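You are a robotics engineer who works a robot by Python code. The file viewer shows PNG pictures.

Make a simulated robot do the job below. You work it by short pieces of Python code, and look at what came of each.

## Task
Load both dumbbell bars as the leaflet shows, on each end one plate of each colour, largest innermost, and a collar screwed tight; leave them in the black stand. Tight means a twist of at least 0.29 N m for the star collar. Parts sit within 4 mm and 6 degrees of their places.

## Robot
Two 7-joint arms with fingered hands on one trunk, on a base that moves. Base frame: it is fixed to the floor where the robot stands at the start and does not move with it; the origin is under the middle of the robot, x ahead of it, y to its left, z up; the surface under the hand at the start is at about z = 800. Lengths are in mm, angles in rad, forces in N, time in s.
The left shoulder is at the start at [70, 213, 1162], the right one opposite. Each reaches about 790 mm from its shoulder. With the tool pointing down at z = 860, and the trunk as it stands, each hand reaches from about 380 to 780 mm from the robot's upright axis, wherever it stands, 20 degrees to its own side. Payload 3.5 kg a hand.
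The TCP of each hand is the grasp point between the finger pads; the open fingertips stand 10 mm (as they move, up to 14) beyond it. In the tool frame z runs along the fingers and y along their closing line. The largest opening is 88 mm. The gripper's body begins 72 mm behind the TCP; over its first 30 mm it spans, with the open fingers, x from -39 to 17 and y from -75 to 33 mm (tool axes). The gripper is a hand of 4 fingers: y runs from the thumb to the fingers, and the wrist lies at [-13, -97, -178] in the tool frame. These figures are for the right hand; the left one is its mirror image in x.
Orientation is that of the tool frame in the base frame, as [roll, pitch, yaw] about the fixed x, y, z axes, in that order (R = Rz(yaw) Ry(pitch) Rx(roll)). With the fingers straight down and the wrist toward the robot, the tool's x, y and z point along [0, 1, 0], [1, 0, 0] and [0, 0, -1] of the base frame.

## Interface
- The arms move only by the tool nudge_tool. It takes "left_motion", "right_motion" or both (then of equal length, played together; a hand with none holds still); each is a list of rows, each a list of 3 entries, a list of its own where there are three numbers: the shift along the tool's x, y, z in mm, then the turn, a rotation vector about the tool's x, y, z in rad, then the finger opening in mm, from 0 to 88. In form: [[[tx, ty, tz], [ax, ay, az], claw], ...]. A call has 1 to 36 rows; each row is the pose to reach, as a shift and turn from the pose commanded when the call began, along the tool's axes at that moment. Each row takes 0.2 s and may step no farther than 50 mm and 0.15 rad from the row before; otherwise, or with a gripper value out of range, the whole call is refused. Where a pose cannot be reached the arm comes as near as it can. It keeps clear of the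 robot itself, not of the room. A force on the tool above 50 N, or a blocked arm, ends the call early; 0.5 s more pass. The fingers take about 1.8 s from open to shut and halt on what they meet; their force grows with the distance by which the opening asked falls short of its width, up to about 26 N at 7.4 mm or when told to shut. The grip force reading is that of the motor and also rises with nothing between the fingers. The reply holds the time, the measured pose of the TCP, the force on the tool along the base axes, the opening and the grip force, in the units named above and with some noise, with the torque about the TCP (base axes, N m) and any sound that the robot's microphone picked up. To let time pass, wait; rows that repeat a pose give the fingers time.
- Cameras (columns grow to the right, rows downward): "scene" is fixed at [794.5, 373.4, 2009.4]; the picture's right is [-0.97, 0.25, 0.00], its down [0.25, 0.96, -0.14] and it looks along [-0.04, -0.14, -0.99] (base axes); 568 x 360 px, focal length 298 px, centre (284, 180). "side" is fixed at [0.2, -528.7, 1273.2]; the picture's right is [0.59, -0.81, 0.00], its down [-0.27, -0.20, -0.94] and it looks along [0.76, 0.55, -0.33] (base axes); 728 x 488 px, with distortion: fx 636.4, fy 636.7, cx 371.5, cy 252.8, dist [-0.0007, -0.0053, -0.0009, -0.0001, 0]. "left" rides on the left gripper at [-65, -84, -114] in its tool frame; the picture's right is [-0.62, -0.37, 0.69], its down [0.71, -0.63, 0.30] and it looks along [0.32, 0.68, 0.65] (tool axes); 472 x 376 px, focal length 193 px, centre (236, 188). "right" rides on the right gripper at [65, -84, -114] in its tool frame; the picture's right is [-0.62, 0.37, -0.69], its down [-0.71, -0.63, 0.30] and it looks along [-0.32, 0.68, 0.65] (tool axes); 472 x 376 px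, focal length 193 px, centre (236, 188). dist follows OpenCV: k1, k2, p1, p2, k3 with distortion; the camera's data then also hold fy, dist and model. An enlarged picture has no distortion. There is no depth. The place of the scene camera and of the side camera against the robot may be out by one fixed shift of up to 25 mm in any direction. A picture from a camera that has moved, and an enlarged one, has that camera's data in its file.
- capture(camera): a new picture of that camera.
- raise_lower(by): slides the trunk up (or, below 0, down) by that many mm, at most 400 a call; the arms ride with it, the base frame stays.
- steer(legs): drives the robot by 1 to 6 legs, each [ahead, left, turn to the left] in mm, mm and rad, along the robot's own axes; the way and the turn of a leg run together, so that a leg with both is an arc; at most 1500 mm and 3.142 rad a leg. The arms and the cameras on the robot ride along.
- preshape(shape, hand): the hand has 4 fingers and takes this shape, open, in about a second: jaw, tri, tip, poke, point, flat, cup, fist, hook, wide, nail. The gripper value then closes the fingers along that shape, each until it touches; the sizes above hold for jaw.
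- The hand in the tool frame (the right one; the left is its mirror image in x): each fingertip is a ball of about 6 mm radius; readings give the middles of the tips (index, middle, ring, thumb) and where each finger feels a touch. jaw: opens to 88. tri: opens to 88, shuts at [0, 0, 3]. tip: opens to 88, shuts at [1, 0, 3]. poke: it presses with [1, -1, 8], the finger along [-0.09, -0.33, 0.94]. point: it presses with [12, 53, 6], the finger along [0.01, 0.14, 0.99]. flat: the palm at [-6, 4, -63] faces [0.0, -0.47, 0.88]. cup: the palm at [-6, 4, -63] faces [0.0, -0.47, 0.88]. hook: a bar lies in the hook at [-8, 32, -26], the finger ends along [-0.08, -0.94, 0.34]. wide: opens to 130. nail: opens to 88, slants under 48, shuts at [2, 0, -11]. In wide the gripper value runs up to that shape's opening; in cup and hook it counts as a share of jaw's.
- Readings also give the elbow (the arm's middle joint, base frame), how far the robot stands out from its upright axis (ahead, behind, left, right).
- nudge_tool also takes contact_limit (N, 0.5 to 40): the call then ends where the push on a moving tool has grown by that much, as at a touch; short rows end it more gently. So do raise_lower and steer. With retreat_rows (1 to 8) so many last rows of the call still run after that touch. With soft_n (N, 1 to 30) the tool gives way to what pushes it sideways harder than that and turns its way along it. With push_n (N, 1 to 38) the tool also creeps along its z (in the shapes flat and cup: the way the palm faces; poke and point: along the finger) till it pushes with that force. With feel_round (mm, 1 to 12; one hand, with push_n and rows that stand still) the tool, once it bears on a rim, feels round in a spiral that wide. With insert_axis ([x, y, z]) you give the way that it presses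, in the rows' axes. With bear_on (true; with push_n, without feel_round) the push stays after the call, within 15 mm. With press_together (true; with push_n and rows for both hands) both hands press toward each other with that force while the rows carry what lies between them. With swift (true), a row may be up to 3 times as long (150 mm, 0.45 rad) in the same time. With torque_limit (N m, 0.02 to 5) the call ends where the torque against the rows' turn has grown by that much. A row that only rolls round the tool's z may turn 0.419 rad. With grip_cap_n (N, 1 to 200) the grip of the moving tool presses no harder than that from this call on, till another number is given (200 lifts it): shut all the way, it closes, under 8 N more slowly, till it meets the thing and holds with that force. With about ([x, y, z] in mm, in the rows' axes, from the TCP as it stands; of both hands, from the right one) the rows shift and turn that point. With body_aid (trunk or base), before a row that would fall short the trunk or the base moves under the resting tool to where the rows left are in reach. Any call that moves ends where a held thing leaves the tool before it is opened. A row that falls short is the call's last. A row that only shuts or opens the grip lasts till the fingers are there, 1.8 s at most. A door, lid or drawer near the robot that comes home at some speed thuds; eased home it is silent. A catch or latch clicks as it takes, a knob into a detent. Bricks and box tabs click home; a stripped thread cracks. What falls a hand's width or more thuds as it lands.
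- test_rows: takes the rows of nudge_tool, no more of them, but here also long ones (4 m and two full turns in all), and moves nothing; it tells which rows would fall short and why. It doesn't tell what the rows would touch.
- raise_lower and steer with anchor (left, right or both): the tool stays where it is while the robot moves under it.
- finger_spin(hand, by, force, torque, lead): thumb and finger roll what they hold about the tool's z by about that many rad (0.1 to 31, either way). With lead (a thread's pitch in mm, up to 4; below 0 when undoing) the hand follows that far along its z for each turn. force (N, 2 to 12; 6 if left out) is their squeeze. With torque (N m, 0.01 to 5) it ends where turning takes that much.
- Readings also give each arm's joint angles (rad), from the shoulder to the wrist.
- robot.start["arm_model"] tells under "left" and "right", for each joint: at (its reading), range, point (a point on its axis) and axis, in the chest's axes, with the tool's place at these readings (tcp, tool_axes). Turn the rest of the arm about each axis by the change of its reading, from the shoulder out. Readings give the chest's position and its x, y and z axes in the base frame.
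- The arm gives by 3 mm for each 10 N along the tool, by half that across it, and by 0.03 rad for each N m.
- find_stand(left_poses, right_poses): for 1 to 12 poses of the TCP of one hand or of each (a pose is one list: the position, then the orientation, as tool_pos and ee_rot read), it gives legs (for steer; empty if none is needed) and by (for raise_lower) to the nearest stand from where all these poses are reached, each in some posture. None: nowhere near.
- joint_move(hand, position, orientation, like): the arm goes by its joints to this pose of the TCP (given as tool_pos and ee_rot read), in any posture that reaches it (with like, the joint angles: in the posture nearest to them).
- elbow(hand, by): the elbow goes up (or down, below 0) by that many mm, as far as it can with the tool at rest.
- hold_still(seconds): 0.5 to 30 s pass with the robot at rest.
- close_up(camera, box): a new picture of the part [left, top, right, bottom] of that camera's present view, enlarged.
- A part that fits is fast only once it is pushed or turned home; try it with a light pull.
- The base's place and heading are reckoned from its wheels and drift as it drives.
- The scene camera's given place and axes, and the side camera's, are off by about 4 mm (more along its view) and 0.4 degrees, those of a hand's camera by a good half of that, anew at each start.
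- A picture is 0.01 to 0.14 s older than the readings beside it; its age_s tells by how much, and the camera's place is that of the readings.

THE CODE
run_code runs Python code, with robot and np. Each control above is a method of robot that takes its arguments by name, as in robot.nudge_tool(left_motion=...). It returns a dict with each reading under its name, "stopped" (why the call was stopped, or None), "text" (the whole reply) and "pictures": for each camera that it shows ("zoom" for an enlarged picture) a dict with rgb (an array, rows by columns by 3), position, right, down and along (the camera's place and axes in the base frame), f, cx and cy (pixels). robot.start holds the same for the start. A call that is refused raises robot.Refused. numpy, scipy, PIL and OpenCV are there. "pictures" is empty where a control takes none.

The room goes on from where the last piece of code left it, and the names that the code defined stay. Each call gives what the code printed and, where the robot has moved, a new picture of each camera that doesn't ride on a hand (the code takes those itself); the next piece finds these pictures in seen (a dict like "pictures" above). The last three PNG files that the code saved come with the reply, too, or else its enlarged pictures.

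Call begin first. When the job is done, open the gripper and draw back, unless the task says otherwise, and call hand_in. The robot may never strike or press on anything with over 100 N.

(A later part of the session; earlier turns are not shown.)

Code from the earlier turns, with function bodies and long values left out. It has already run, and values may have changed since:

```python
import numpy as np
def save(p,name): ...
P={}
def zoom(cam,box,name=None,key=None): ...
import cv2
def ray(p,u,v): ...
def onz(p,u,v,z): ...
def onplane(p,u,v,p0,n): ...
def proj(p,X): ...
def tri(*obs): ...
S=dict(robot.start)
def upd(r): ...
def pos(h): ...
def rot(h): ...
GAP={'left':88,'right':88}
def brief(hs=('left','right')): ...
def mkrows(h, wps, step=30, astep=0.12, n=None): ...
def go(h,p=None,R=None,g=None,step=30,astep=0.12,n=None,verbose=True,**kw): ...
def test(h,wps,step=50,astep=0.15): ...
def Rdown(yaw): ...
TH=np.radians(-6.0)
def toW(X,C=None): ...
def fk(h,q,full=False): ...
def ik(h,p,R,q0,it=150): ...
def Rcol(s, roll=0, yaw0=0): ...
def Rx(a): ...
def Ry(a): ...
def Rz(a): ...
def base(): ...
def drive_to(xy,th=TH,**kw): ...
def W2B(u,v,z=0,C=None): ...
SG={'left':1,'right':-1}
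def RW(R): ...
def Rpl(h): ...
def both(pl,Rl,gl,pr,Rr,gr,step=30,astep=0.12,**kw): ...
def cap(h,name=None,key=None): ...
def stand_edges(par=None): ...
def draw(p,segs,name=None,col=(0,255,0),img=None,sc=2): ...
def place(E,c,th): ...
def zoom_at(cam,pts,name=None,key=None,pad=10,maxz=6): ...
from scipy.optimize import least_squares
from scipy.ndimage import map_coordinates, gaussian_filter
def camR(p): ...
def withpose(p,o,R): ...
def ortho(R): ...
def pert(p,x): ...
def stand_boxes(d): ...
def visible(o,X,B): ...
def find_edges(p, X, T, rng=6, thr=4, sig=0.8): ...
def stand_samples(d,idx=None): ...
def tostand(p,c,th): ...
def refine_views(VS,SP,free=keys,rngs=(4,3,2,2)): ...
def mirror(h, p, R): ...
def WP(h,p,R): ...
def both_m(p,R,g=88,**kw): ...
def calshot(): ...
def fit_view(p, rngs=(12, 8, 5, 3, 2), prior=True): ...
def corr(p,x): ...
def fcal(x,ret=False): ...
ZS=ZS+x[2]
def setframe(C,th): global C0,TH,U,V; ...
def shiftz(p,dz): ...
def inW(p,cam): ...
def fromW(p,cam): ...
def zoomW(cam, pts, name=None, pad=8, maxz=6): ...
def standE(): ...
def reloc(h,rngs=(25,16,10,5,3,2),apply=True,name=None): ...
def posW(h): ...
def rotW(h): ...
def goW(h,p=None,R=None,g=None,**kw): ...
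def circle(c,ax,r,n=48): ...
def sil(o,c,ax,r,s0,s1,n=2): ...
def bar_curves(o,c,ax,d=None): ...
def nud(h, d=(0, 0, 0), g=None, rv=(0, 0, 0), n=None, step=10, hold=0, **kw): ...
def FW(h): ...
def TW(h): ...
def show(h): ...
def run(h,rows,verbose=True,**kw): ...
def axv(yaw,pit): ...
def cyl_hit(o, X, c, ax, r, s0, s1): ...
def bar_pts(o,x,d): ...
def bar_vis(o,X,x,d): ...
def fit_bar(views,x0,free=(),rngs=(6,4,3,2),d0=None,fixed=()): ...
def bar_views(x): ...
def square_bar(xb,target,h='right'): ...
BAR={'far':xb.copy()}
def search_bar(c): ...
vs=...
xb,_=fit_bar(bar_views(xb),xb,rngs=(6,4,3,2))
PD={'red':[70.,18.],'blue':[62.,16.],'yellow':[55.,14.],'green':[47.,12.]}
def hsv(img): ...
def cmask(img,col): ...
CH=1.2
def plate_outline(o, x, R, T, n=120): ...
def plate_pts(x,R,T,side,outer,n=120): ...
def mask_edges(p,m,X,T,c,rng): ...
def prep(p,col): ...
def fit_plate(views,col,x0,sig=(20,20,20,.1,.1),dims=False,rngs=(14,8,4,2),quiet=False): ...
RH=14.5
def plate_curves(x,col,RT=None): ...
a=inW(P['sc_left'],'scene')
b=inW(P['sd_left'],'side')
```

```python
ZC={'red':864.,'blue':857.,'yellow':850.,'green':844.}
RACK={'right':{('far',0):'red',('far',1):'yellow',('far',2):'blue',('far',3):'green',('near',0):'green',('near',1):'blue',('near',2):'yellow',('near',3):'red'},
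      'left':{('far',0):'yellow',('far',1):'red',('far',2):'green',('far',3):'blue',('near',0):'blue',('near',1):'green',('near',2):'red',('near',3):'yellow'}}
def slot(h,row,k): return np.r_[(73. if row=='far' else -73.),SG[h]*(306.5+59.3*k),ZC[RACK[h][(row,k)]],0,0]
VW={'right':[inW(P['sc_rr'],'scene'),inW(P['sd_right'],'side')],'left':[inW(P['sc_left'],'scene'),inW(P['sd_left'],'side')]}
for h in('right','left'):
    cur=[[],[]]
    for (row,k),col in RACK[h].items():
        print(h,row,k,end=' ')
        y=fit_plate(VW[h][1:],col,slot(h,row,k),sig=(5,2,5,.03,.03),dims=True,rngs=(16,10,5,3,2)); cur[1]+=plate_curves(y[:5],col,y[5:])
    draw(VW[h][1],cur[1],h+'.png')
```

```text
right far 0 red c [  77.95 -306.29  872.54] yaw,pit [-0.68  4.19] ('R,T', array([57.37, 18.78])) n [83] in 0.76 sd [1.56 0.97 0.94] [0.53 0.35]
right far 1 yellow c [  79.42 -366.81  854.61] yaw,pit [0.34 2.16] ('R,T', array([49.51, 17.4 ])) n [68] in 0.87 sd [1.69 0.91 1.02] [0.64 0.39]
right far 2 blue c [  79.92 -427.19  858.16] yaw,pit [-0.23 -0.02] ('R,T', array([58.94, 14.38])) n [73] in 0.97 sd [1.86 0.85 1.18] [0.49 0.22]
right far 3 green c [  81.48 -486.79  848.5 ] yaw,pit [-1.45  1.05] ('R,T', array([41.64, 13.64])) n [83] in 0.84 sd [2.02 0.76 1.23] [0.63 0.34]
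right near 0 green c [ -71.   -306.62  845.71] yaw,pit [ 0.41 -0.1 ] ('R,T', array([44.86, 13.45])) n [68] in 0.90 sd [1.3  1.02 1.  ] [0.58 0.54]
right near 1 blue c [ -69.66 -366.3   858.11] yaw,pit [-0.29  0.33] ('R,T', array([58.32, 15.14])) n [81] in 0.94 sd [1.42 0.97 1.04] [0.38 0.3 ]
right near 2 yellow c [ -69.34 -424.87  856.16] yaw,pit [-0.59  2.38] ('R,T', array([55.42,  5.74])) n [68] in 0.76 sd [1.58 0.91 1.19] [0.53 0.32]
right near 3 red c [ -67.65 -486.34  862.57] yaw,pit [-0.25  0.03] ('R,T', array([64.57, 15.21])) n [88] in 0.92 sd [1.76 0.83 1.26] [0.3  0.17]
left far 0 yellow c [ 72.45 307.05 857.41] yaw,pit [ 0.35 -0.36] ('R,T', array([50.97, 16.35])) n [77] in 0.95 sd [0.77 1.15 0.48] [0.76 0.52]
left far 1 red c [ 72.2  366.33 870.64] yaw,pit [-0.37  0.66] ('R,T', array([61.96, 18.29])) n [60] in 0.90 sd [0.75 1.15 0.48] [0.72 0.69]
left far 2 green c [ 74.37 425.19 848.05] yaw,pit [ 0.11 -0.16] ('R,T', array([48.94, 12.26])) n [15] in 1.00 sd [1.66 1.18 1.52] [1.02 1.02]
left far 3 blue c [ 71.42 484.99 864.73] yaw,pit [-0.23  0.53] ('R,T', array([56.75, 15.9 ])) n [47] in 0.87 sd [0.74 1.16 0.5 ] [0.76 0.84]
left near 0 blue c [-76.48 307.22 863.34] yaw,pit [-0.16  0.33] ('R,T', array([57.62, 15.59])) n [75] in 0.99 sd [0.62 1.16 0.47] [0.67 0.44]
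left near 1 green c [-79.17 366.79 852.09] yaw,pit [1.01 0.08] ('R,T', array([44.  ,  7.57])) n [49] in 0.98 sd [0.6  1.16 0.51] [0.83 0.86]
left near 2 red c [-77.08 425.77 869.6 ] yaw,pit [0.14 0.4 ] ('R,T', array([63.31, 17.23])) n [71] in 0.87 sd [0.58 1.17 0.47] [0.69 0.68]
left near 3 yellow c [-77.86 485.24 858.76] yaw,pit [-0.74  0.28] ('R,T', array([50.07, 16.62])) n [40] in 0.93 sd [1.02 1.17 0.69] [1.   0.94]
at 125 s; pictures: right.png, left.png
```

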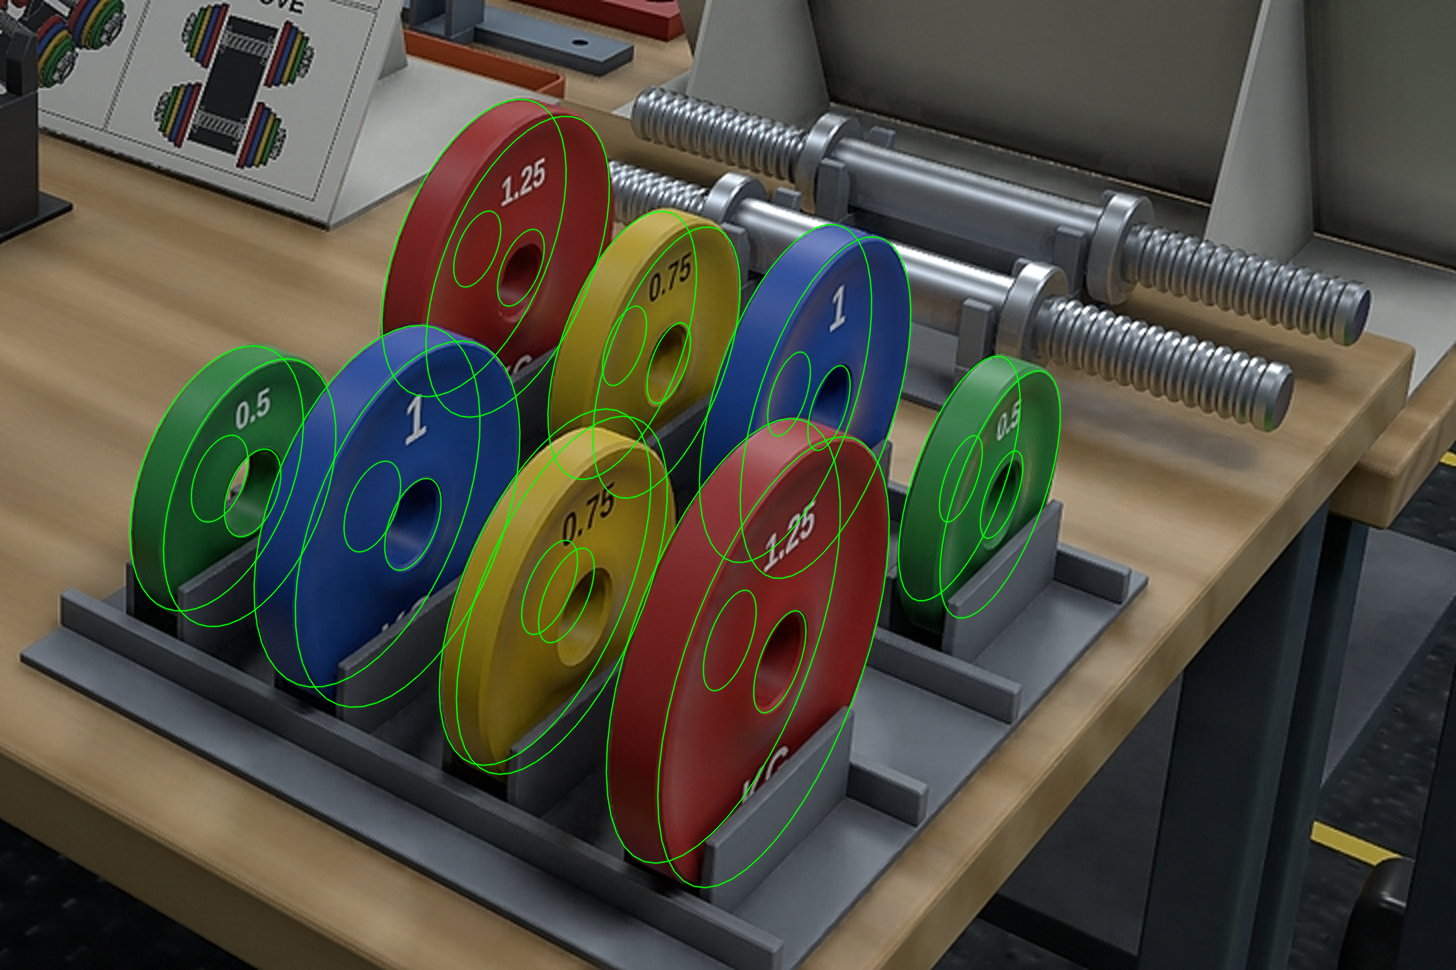

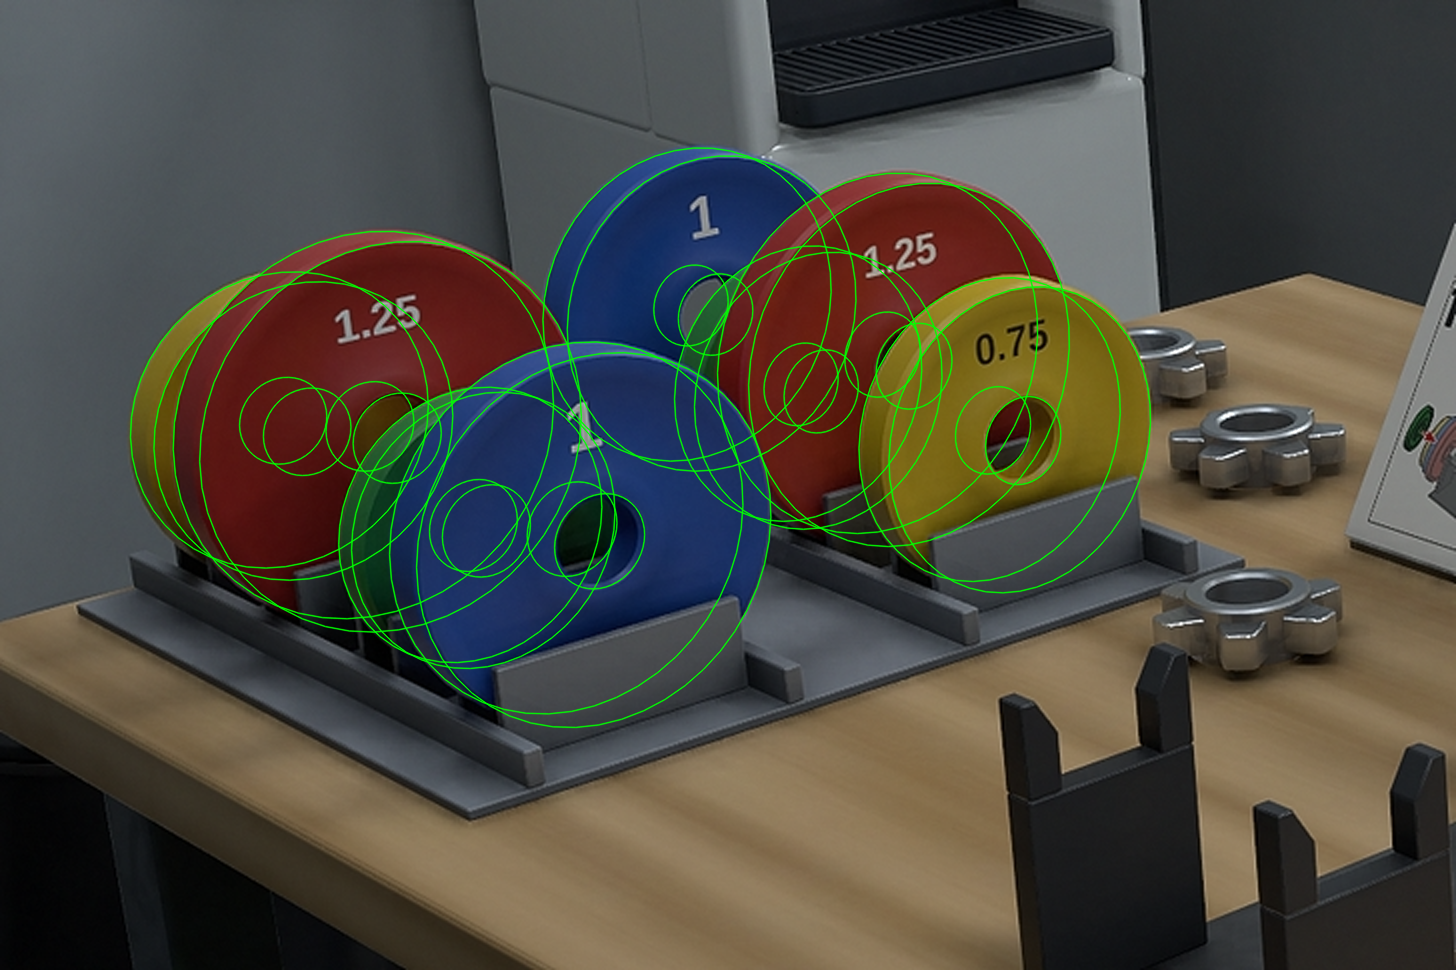

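```python
PD={'red':[64.5,15.],'blue':[58.,15.],'yellow':[51.,15.],'green':[44.5,15.]}; RH=14.3
ZC={c:803.5+PD[c][0] for c in PD}
GH={'red':46.,'blue':41.,'yellow':36.,'green':32.}   # TCP above the plate's centre
RPW={h:Rdown(-SG[h]*np.pi/2) for h in SG}
for h in SG: upd(robot.preshape(shape='tri',hand=h)); GAP[h]=88
def plate_box(x,col,m=6):
    R=PD[col][0]+m; return [x[:3]+[a,b,c] for a,c in((R,0),(-R,0),(0,R),(0,-R),(.7*R,.7*R),(-.7*R,.7*R),(.7*R,-.7*R),(-.7*R,-.7*R)) for b in(-12,12)]
xs={'right':slot('right','far',0),'left':slot('left','far',1)}
both(W2B(*(xs['left'][:3]+[0,0,105])),Rpl('left'),44,W2B(*(xs['right'][:3]+[0,0,105])),Rpl('right'),44)
for h in SG:
    z=zoomW(h,plate_box(xs[h],'red')); P['t'+h]=z
    y=fit_plate([z],'red',xs[h],sig=(8,8,3,.03,.03),rngs=(20,10,5,3,2)); draw(z,plate_curves(y,'red'),h+'.png'); xs[h]=y
    y=fit_plate([z],'red',xs[h],sig=(8,8,1,.03,.03),rngs=(3,2),dims=True)
print(S['left_fingertips'],S['right_fingertips'])
```

```text
left p [834.  531.5 972.8] rpy [3.137, 0.0, -0.114] F [0.0, -0.5, 0.5] T [-0.01, 0.04, -0.05] gap 43.5 gf 0.1 stop: None
right p [ 760.9 -139.3  974.1] rpy [-3.139, -0.002, 3.027] F [-0.3, -0.1, 0.0] T [-0.03, 0.01, 0.0] gap 42.8 gf 0.0 stop: None
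red c [ 76.15 368.15 865.12] yaw,pit [0.   0.26]  n [66] in 0.91 sd [0.07 0.09 0.22] [0.07 0.07]
red c [ 76.16 368.08 865.12] yaw,pit [-0.02 -0.05] ('R,T', array([64.36, 15.64])) n [67] in 0.93 sd [0.19 0.24 0.6 ] [0.07 0.24]
red c [  75.78 -309.13  865.54] yaw,pit [ 0.03 -0.35]  n [83] in 0.99 sd [0.06 0.06 0.18] [0.04 0.06]
red c [  75.78 -309.13  865.54] yaw,pit [ 0.04 -0.35] ('R,T', array([64.49, 15.03])) n [83] in 0.99 sd [0.19 0.22 0.6 ] [0.06 0.17]
[[-6.6, 27.6, 4.0], [7.6, 28.1, 3.3], [20.8, -6.4, -45.9], [0.5, -28.4, 2.5]] [[8.4, 28.6, 4.1], [-7.5, 27.7, 4.4], [-20.7, -6.0, -46.5], [-0.2, -29.5, 2.3]]
at 129 s; pictures: scene, side, left.png, right.png
```

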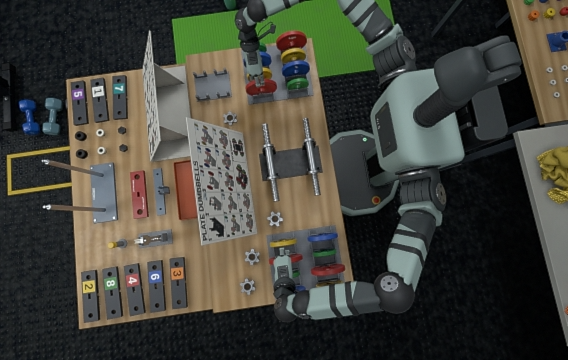

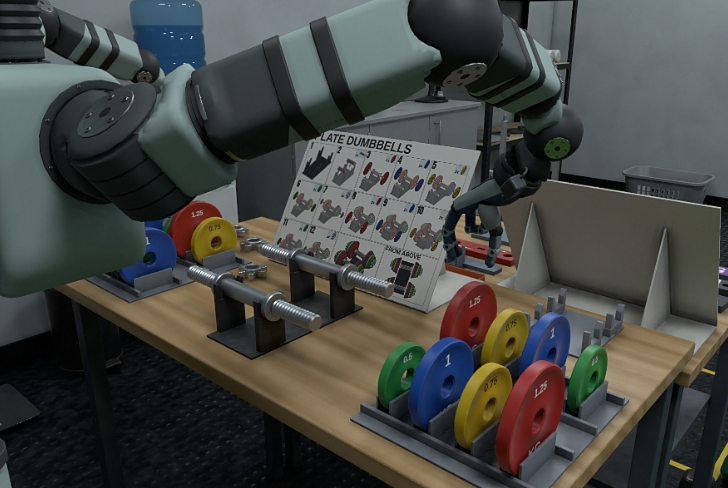

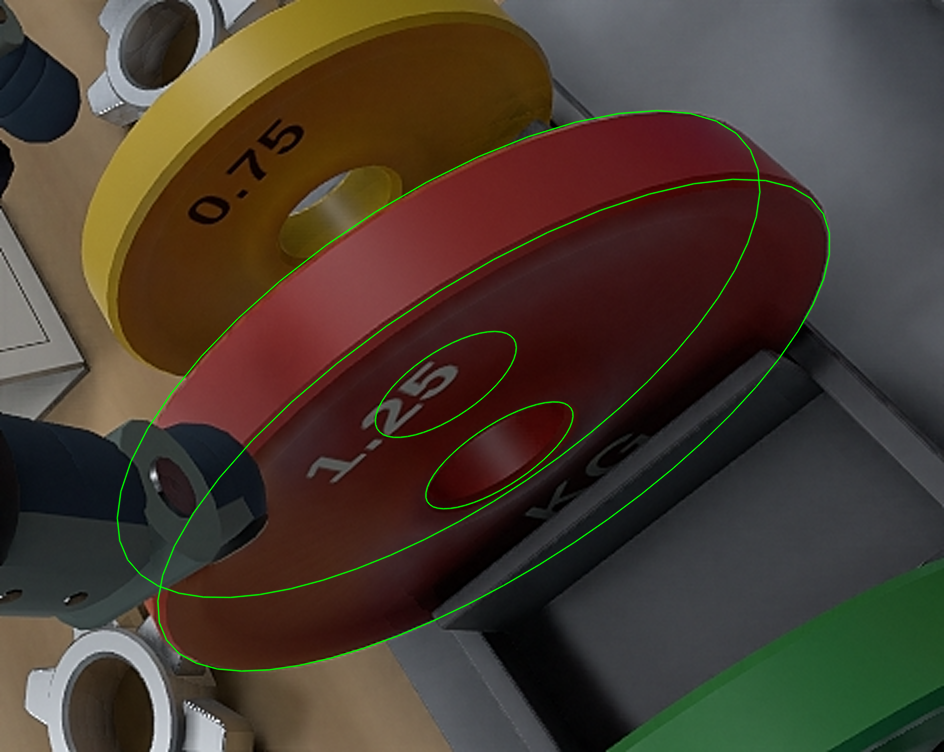

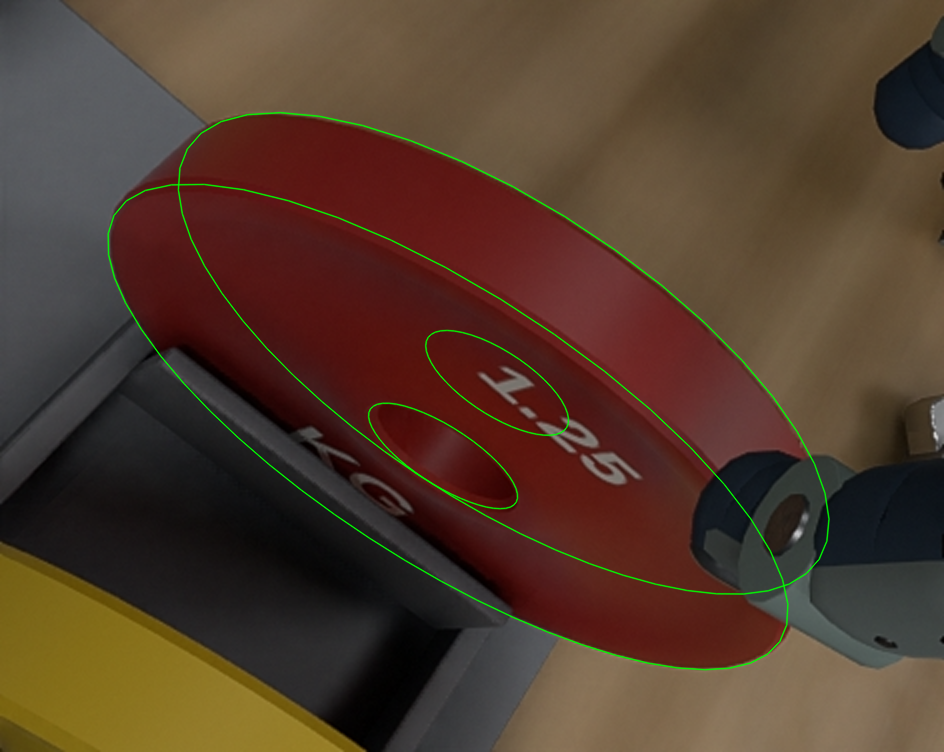

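```python
ZC={c:801.+PD[c][0] for c in PD}
h='right';col='red'
goW(h,xs[h][:3]+[0,0,GH[col]+30],RPW[h],36,step=15)
goW(h,xs[h][:3]+[0,0,GH[col]],RPW[h],36,step=8,contact_limit=6)
r=nud(h,g=0,hold=2); print(S[h+'_fingertips'],S.get(h+'_touch'))
r=nud(h,[0,0,45],step=6,hold=2); print(S[h+'_fingertips'],S.get(h+'_touch'))
def held(h,col,x0=None,name=None,rngs=(20,10,5,3,2),extra=()):
    if x0 is None: x0=np.r_[posW(h)-[0,0,GH[col]],0,0]
    z=zoomW(h,plate_box(x0,col)); vs=[z]+[zoomW(c,plate_box(x0,col)) for c in extra]
    y=fit_plate(vs,col,x0,sig=(8,8,8,.1,.1),rngs=rngs)
    if name: draw(z,plate_curves(y,col),name)
    return y,vs
y,vs=held(h,col,name='a.png'); print('in hand',y[:3]-posW(h))
for i in range(3):
    upd(robot.hold_still(seconds=0.7)); y,vs=held(h,col,y,rngs=(8,4,2))
z=zoomW('side',plate_box(y,col,30)); y2=fit_plate([z],col,y,sig=(3,3,3,.1,.1)); draw(z,plate_curves(y2,col),'b.png');
```

```text
right W [  75.6 -307.8  941.1] F [ 0.2 -0.1  0.5] T [-0.06  0.    0.02] gap 36.4 gf 0.1 stop None
right W [  75.7 -310.9  910.6] F [-0.7 -0.6  0.5] T [-0.03 -0.03 -0.03] gap 36.3 gf 0.1 stop None
right W [  75.8 -310.7  910.6] F [-1.2  1.8  0.4] T [0.03 0.   0.05] gap 9.8 gf 26.2 stop None
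[[5.3, 9.5, 2.8], [-8.8, 9.7, 2.4], [-20.8, -6.3, -52.2], [0.2, -12.8, 1.5]] [[6.7, 7.0, 3.3], [-9.2, 6.0, 3.1], None, [0.2, -8.7, 2.2]]
right W [  75.6 -311.2  956. ] F [  0.2  -0.6 -12.7] T [ 0.05  0.04 -0.02] gap 8.3 gf 25.6 stop None
[[5.3, 9.0, 3.7], [-9.1, 9.3, 2.8], [-21.1, -2.8, -55.6], [-0.8, -14.0, 1.5]] [[5.2, 5.9, 2.8], [-9.5, 6.2, 3.0], None, [-1.3, -10.3, 1.7]]
red c [  79.6  -312.42  909.45] yaw,pit [-2.94 -1.92]  n [101] in 0.95 sd [0.06 0.06 0.11] [0.05 0.06]
in hand [  3.96  -1.26 -46.55]
red c [  79.45 -312.22  909.25] yaw,pit [-2.79 -1.66]  n [101] in 0.99 sd [0.06 0.06 0.12] [0.05 0.05]
red c [  79.59 -312.23  909.3 ] yaw,pit [-2.8  -1.62]  n [101] in 0.97 sd [0.06 0.06 0.11] [0.05 0.05]
red c [  79.56 -313.3   909.  ] yaw,pit [ 6.3  -3.31]  n [96] in 0.97 sd [0.06 0.08 0.18] [0.06 0.05]
red c [  82.64 -311.2   907.92] yaw,pit [ 6.03 -3.16]  n [96] in 0.97 sd [1.01 0.63 0.58] [0.07 0.07]
at 139 s; pictures: scene, side, a.png, b.png
```

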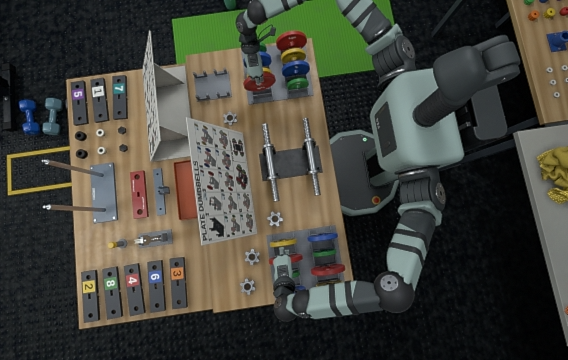

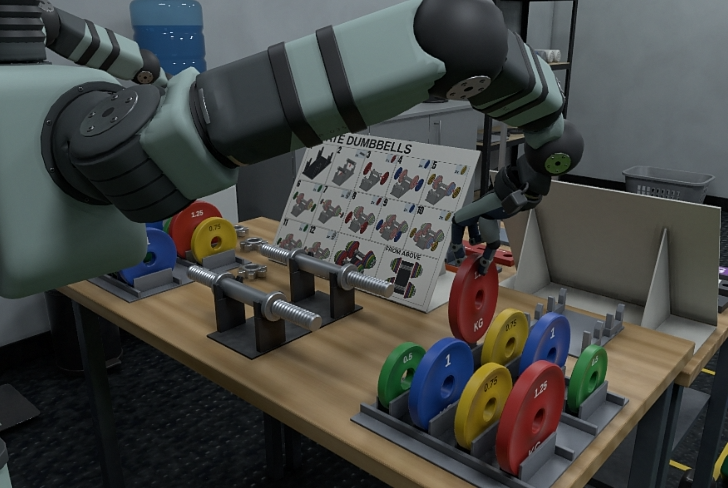

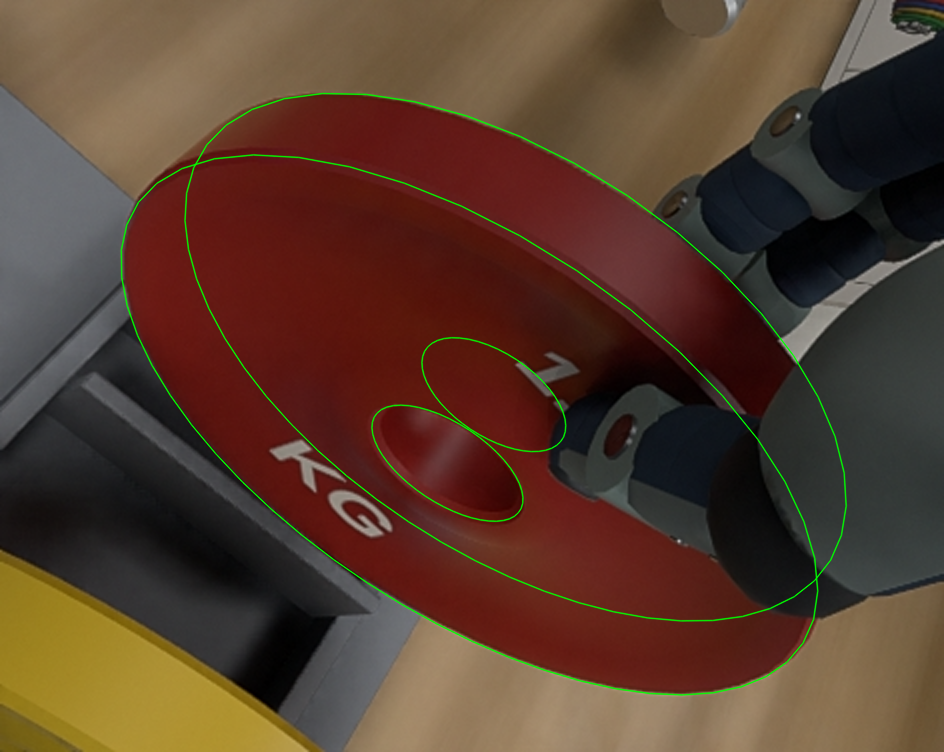

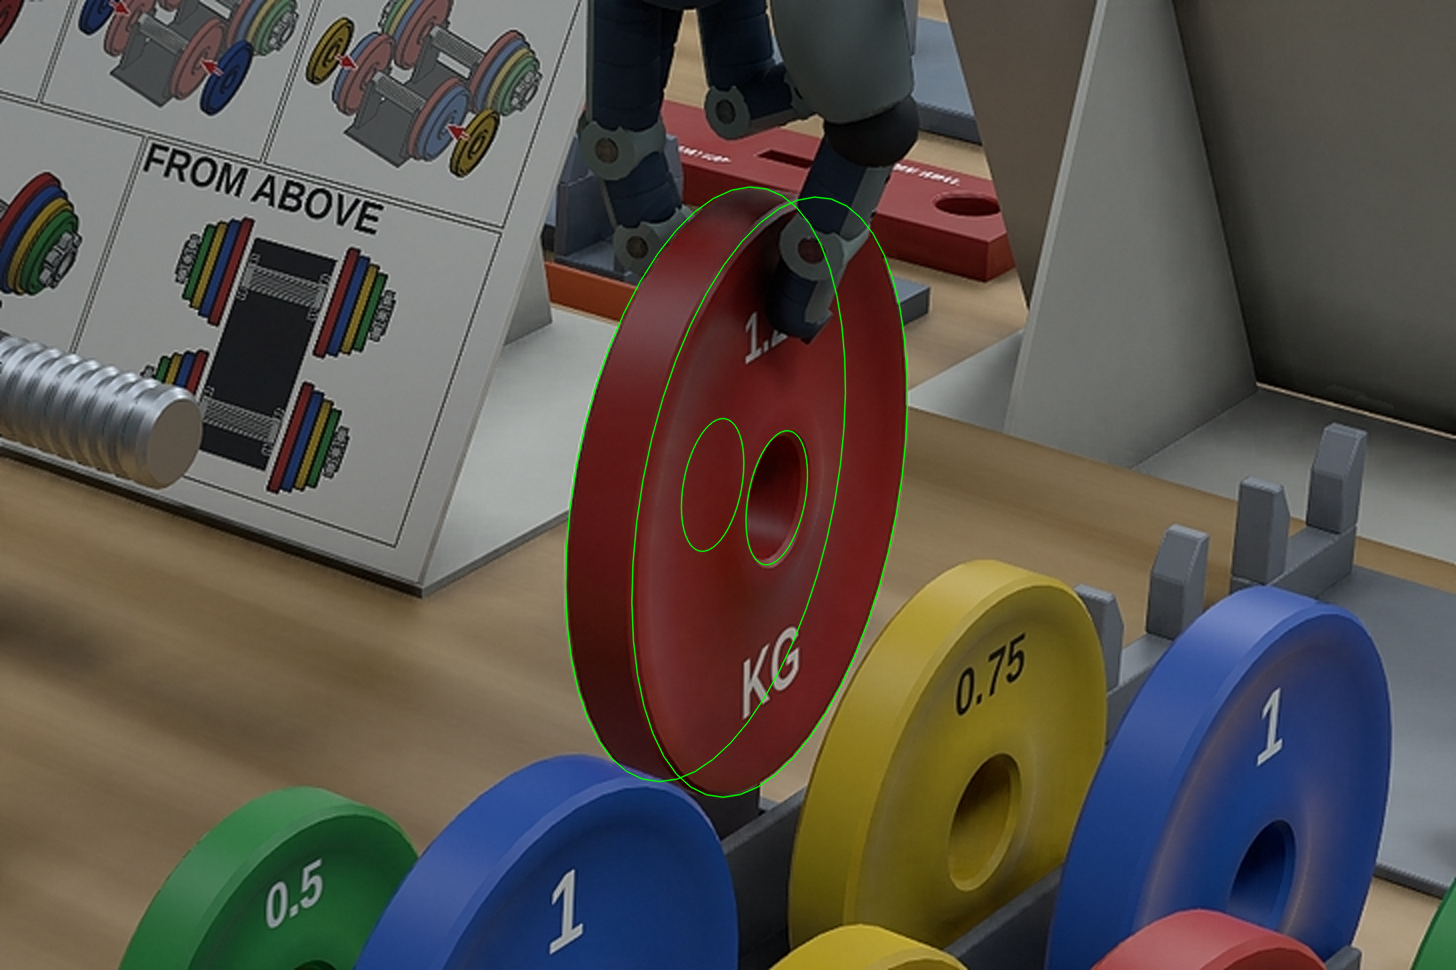

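```python
def bar_at(b,v):
    x=BAR[b];ax=axv(x[3],x[4]); return x[:3]+ax*(v-x[1])/ax[1]
tgt=bar_at('far',-173); print(tgt)
off=np.array([3.5,-1.5,-46.7])
goW(h,[76,-230,957],RPW[h],0,step=12)
goW(h,tgt-off+[0,-10,0],RPW[h],0,step=10)
goW(h,tgt-off,RPW[h],0,step=5)
y,vs=held(h,col,np.r_[tgt,0,0],name='a.png')
zs=[zoomW(c,plate_box(y,col,20)) for c in('scene','side')]
y2=fit_plate(zs,col,y,sig=(8,8,8,.1,.1))
for p,n in zip(zs,'bc'): draw(p,plate_curves(y2,col)+bar_curves(p['position'],BAR['far'][:3],axv(*BAR['far'][3:])),n+'.png')
z=zoomW(h,standE(),pad=14); p,xx,ob,qual=fit_view(shiftz(z,-ZS),(6,4,3,2)); print(xx[:3],np.degrees(xx[3:]),qual)
y3=fit_plate([shiftz(p,ZS)],col,y,sig=(8,8,8,.1,.1),rngs=(6,3,2))
draw(shiftz(p,ZS),list(standE())+plate_curves(y3,col),'a.png');
```

```text
[  82.09 -173.    876.18]
right W [  76.3 -227.8  958.8] F [  0.    0.  -12.1] T [ 0.04  0.04 -0.02] gap 8.3 gf 26.1 stop None
right W [  74.1 -213.   953.3] F [ 0.  -0.4 -0.6] T [-0.04  0.03 -0.05] gap 0.1 gf 9.8 stop stopped in row 4 (right hand): the held thing left the tool; the commanded pose is now the measured one
  | ['stopped in row 4 (right hand): the held thing left the tool; the commanded pose is now the measured one']
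right W [  80.  -172.4  921.7] F [ 0.2  0.6 -0.7] T [-0.03 -0.02  0.02] gap 0.1 gf 26.2 stop None
numpy/_core/fromnumeric.py:3860: RuntimeWarning: Mean of empty slice.
  return _methods._mean(a, axis=axis, dtype=dtype,
numpy/_core/_methods.py:144: RuntimeWarning: invalid value encountered in scalar divide
  ret = ret.dtype.type(ret / rcount)
red c [  82.09 -173.    876.18] yaw,pit [ 0. -0.]  n [0] in nan sd [4.8 4.8 4.8] [3.44 3.44]
red c [  85.09 -172.76  881.18] yaw,pit [-0.49  0.14]  n [0, 7] in 0.57 sd [3.43 3.55 2.44] [2.92 3.23]
[-2.55  3.3   0.68] [-0.22 -0.19 -0.26] (527, 0.650853889943074)
red c [  82.09 -173.    876.18] yaw,pit [ 0. -0.]  n [0] in nan sd [4.8 4.8 4.8] [3.44 3.44]
at 151 s; pictures: scene, side, b.png, c.png, a.png
```

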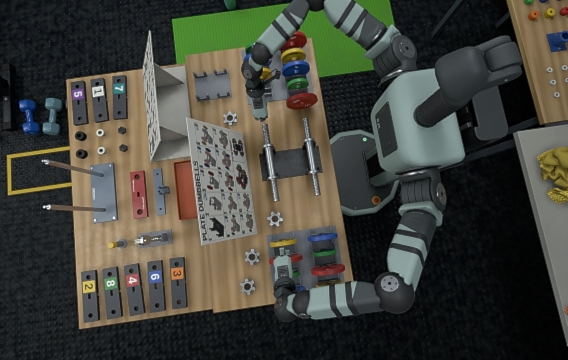

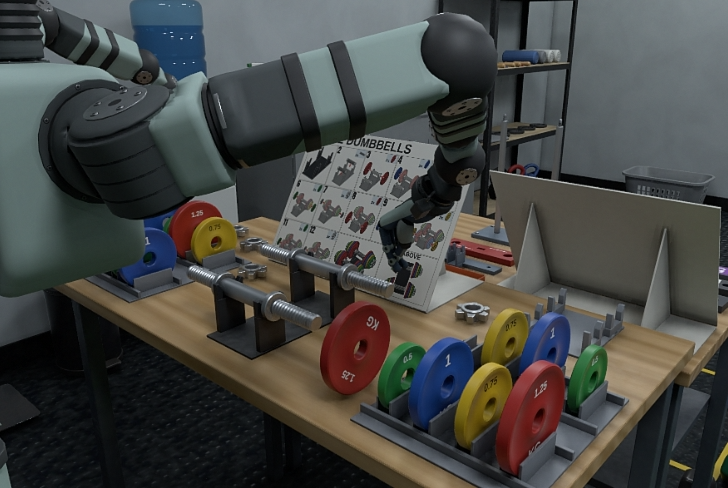

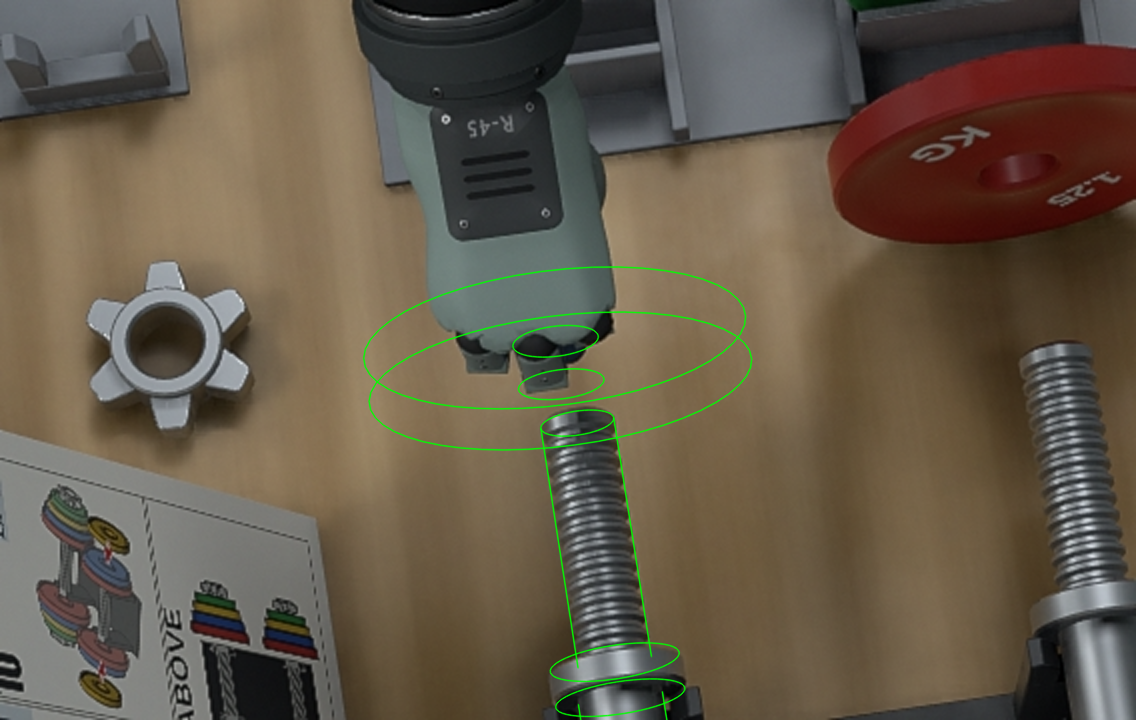

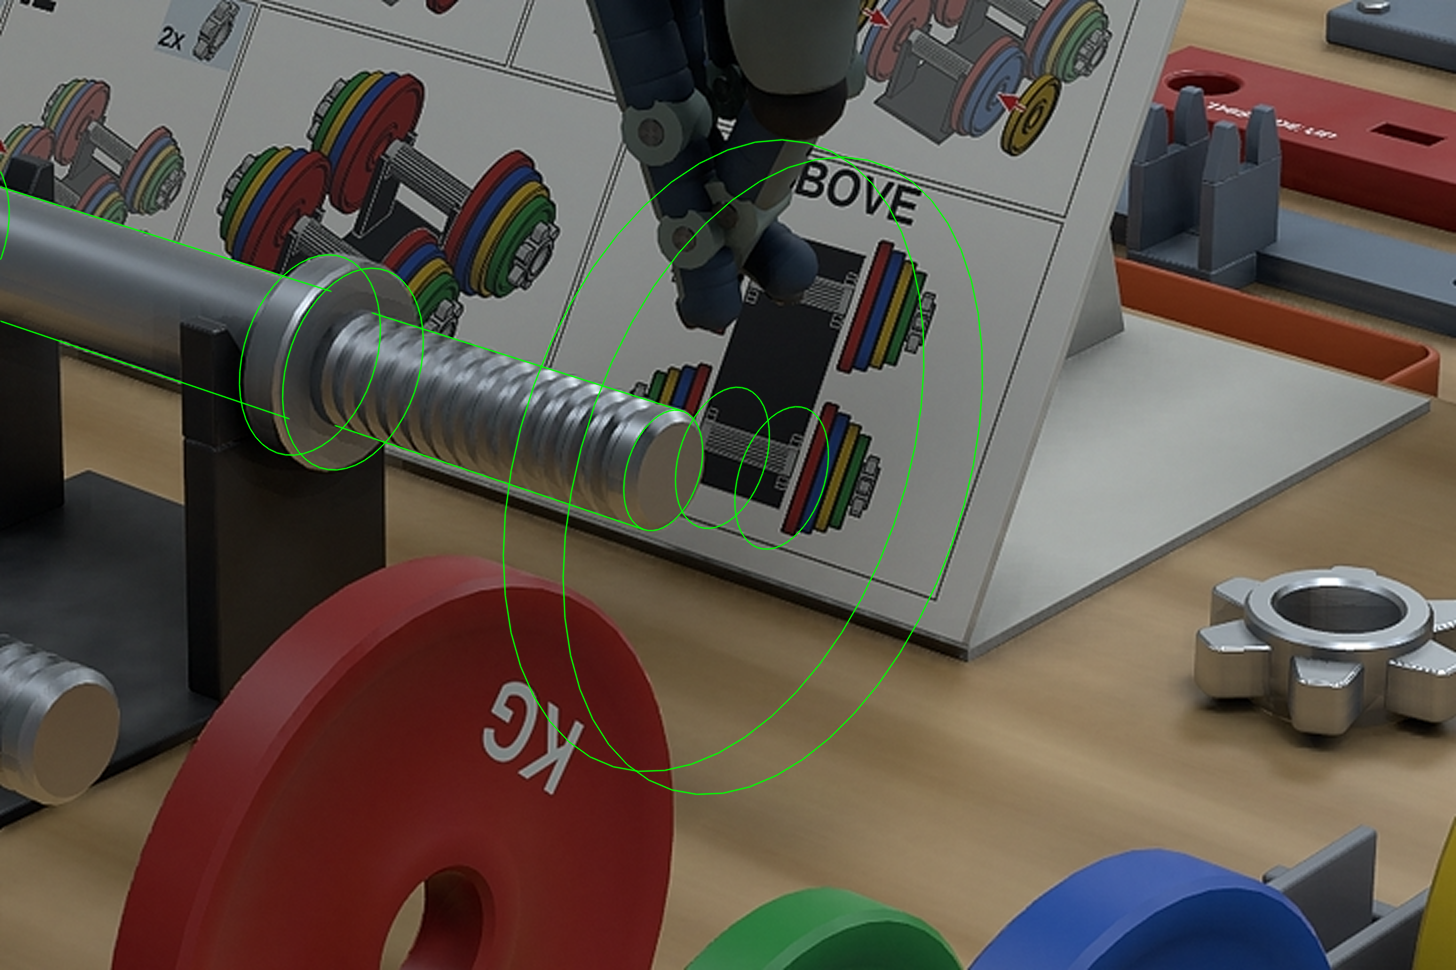

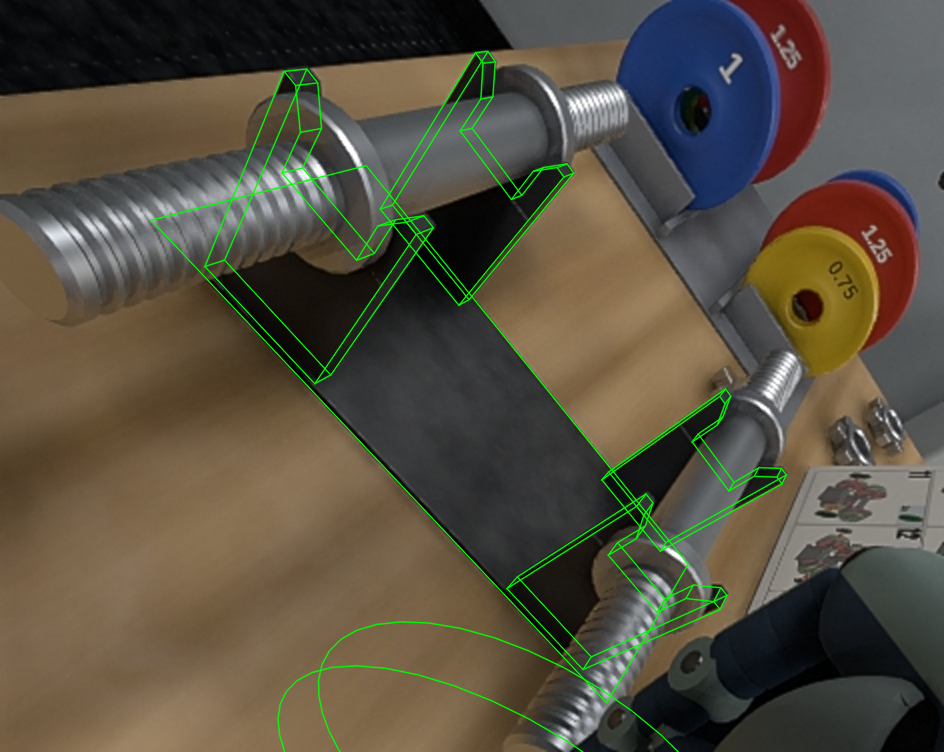

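```python
x0=np.r_[-65,-238,865,0,0]
zs=[zoomW(c,plate_box(x0,'red',30)) for c in('scene','side')]
y=fit_plate(zs,'red',x0,sig=(20,20,5,.2,.1),rngs=(40,25,14,8,4,2))
for p,n in zip(zs,'ab'): draw(p,plate_curves(y,'red'),n+'.png',sc=1)
zs=[zoomW(c,plate_box(x0,'red',30)) for c in('scene','side')]
y=fit_plate(zs,'red',y,sig=(20,20,5,.2,.1),rngs=(14,8,4,2))
```

```text
red c [ -78.59 -231.3   863.89] yaw,pit [1.73 0.06]  n [116, 102] in 0.73 sd [0.13 0.07 0.08] [0.06 0.06]
red c [ -78.59 -231.3   863.87] yaw,pit [1.72 0.05]  n [116, 103] in 0.72 sd [0.12 0.07 0.08] [0.06 0.06]
at 157 s; pictures: a.png, b.png
```

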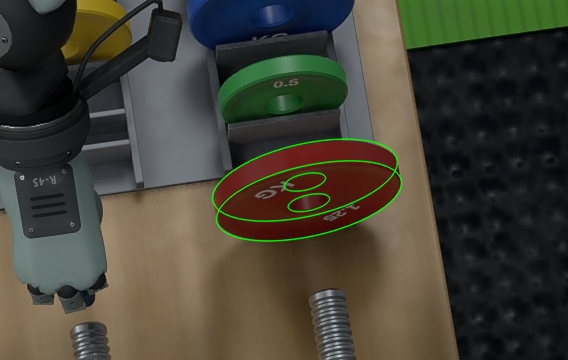

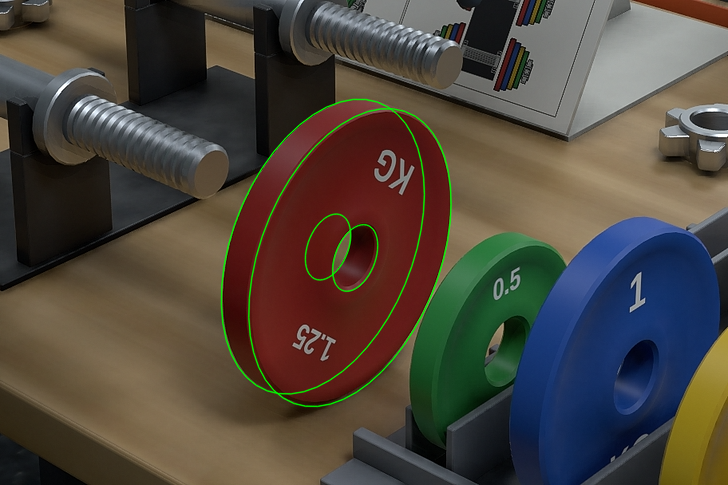

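```python
class Halt(Exception): pass
def chk():
    if S['stopped']: raise Halt(S['stopped'])
xr=y.copy()
nud(h,[0,-20,80],g=40,step=20)
upd(robot.preshape(shape='jaw',hand=h)); GAP[h]=88
goW(h,xr[:3]+[0,0,110],RPW[h],40,step=25); chk()
z=zoomW(h,plate_box(xr,'red')); y=fit_plate([z],'red',xr,sig=(8,8,3,.05,.03),rngs=(20,10,5,3,2))
Rg=Rz(y[3])@RPW[h]
goW(h,y[:3]+[-2,0.5,75],Rg,36,step=15); chk()
goW(h,y[:3]+[-2,0.5,40],Rg,36,step=8,contact_limit=3); chk()
r=nud(h,g=0,hold=2,grip_cap_n=17); print(S[h+'_fingertips'],S.get(h+'_touch'))
r=nud(h,[0,0,5],step=2,hold=2); print(S[h+'_fingertips'],S.get(h+'_touch'))
def watch(h,col,y,n=8,dt=1.0):
    for i in range(n):
        upd(robot.hold_still(seconds=dt)); z=zoomW(h,plate_box(y,col)); y=fit_plate([z],col,y,sig=(8,8,8,.2,.2),rngs=(20,10,4,2),quiet=True)
        print('t %.1f'%S['time_s'],y[:3],np.degrees(y[3:]),'Fz',S[h+'_mean force'][2],'gap',S[h+'_finger_gap'],'gf',S[h+'_grasp_force'],np.array(S[h+'_fingertips'])[:,1],np.array(S[h+'_fingertips'])[:,0])
    return y
y=watch(h,'red',y,10)
```

```text
right W [  81.  -192.6 1002.8] F [ 0.3 -0.5  0. ] T [-0.03 -0.01  0.01] gap 39.4 gf 0.0 stop None
right W [ -79.3 -232.   969.4] F [ 0.8 -0.2 -0.4] T [ 0.03 -0.01  0.01] gap 39.5 gf 0.0 stop None
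red c [ -75.63 -229.2   861.38] yaw,pit [ 1.17 -0.31]  n [108] in 0.95 sd [0.07 0.08 0.2 ] [0.04 0.05]
right W [ -77.6 -228.2  938.9] F [ 0.5 -0.6  0.2] T [ 0.   -0.03  0.01] gap 35.6 gf 0.0 stop None
right W [ -76.3 -230.5  901.6] F [-0.1  0.6 -0.2] T [0.01 0.   0.  ] gap 35.6 gf 0.0 stop None
right W [ -76.7 -230.5  902. ] F [-0.7  1.4  0.9] T [ 0.01 -0.02  0.04] gap 7.8 gf 16.6 stop None
[[4.2, 8.8, 4.4], [-9.2, 8.8, 3.4], [-22.8, 8.9, 0.1], [0.4, -14.2, 2.6]] [[3.7, 4.4, 3.9], [-8.1, 4.5, 3.5], [-23.2, 4.4, -0.2], [0.3, -11.0, 3.5]]
right W [ -79.3 -230.8  903.7] F [ -0.    0.4 -10.5] T [ 0.01  0.02 -0.01] gap 6.9 gf 16.5 stop None
[[4.2, 8.8, 4.4], [-9.2, 8.8, 3.4], [-23.5, 8.6, 0.7], [1.5, -14.2, 3.8]] [[4.7, 6.3, 4.1], [-7.9, 4.9, 2.9], [-22.6, 3.5, -0.1], [0.0, -10.9, 2.3]]
t 170.5 [ -73.35 -232.06  861.62] [-4.8  -0.76] Fz -11.74 gap 6.6 gf 16.8 [  8.8   7.7   6.3 -14.2] [  4.2  -9.5 -22.4   1.5]
t 171.5 [ -73.26 -232.19  861.54] [-5.1 -0.7] Fz -11.62 gap 6.5 gf 17.0 [  8.8   7.7   6.3 -14.2] [  4.2  -9.5 -22.4   1.5]
t 172.5 [ -72.91 -232.12  861.67] [-4.28 -0.81] Fz -11.41 gap 6.4 gf 17.0 [  8.8   7.7   6.3 -14.8] [  4.2  -9.5 -22.4   0.5]
t 173.5 [ -72.98 -232.1   861.67] [-4.28 -0.78] Fz -11.48 gap 6.4 gf 16.8 [  8.8   7.7   6.3 -14.8] [  4.2  -9.5 -22.4   0.5]
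t 174.5 [ -72.82 -232.15  861.56] [-3.42 -0.79] Fz -11.17 gap 6.5 gf 17.1 [  8.8   7.7   6.3 -15. ] [  4.2  -9.5 -22.4   0.8]
t 175.5 [ -72.87 -232.17  861.61] [-3.42 -0.75] Fz -11.21 gap 6.5 gf 16.9 [  8.8   7.7   6.3 -15. ] [  4.2  -9.5 -22.4   0.8]
t 176.5 [ -72.78 -232.25  861.6 ] [-3.39 -0.78] Fz -11.26 gap 6.5 gf 16.2 [  8.8   7.7   6.3 -15. ] [  4.2  -9.5 -22.4   0.8]
t 177.5 [ -72.87 -232.17  861.6 ] [-3.4  -0.75] Fz -11.4 gap 6.5 gf 16.8 [  8.8   7.7   6.3 -15. ] [  4.2  -9.5 -22.4   0.8]
t 178.5 [ -72.72 -232.05  861.59] [-3.56 -0.86] Fz -11.13 gap 6.5 gf 16.6 [  8.8   9.3   6.3 -13.4] [  4.2  -9.9 -22.4   0. ]
t 179.5 [ -72.8  -232.16  861.6 ] [-3.56 -0.84] Fz -11.34 gap 6.5 gf 17.0 [  8.8   9.3   6.3 -13.4] [  4.2  -9.9 -22.4   0. ]
at 180 s; pictures: scene, side, 352_zoom.png, 355_zoom.png, 358_zoom.png
```

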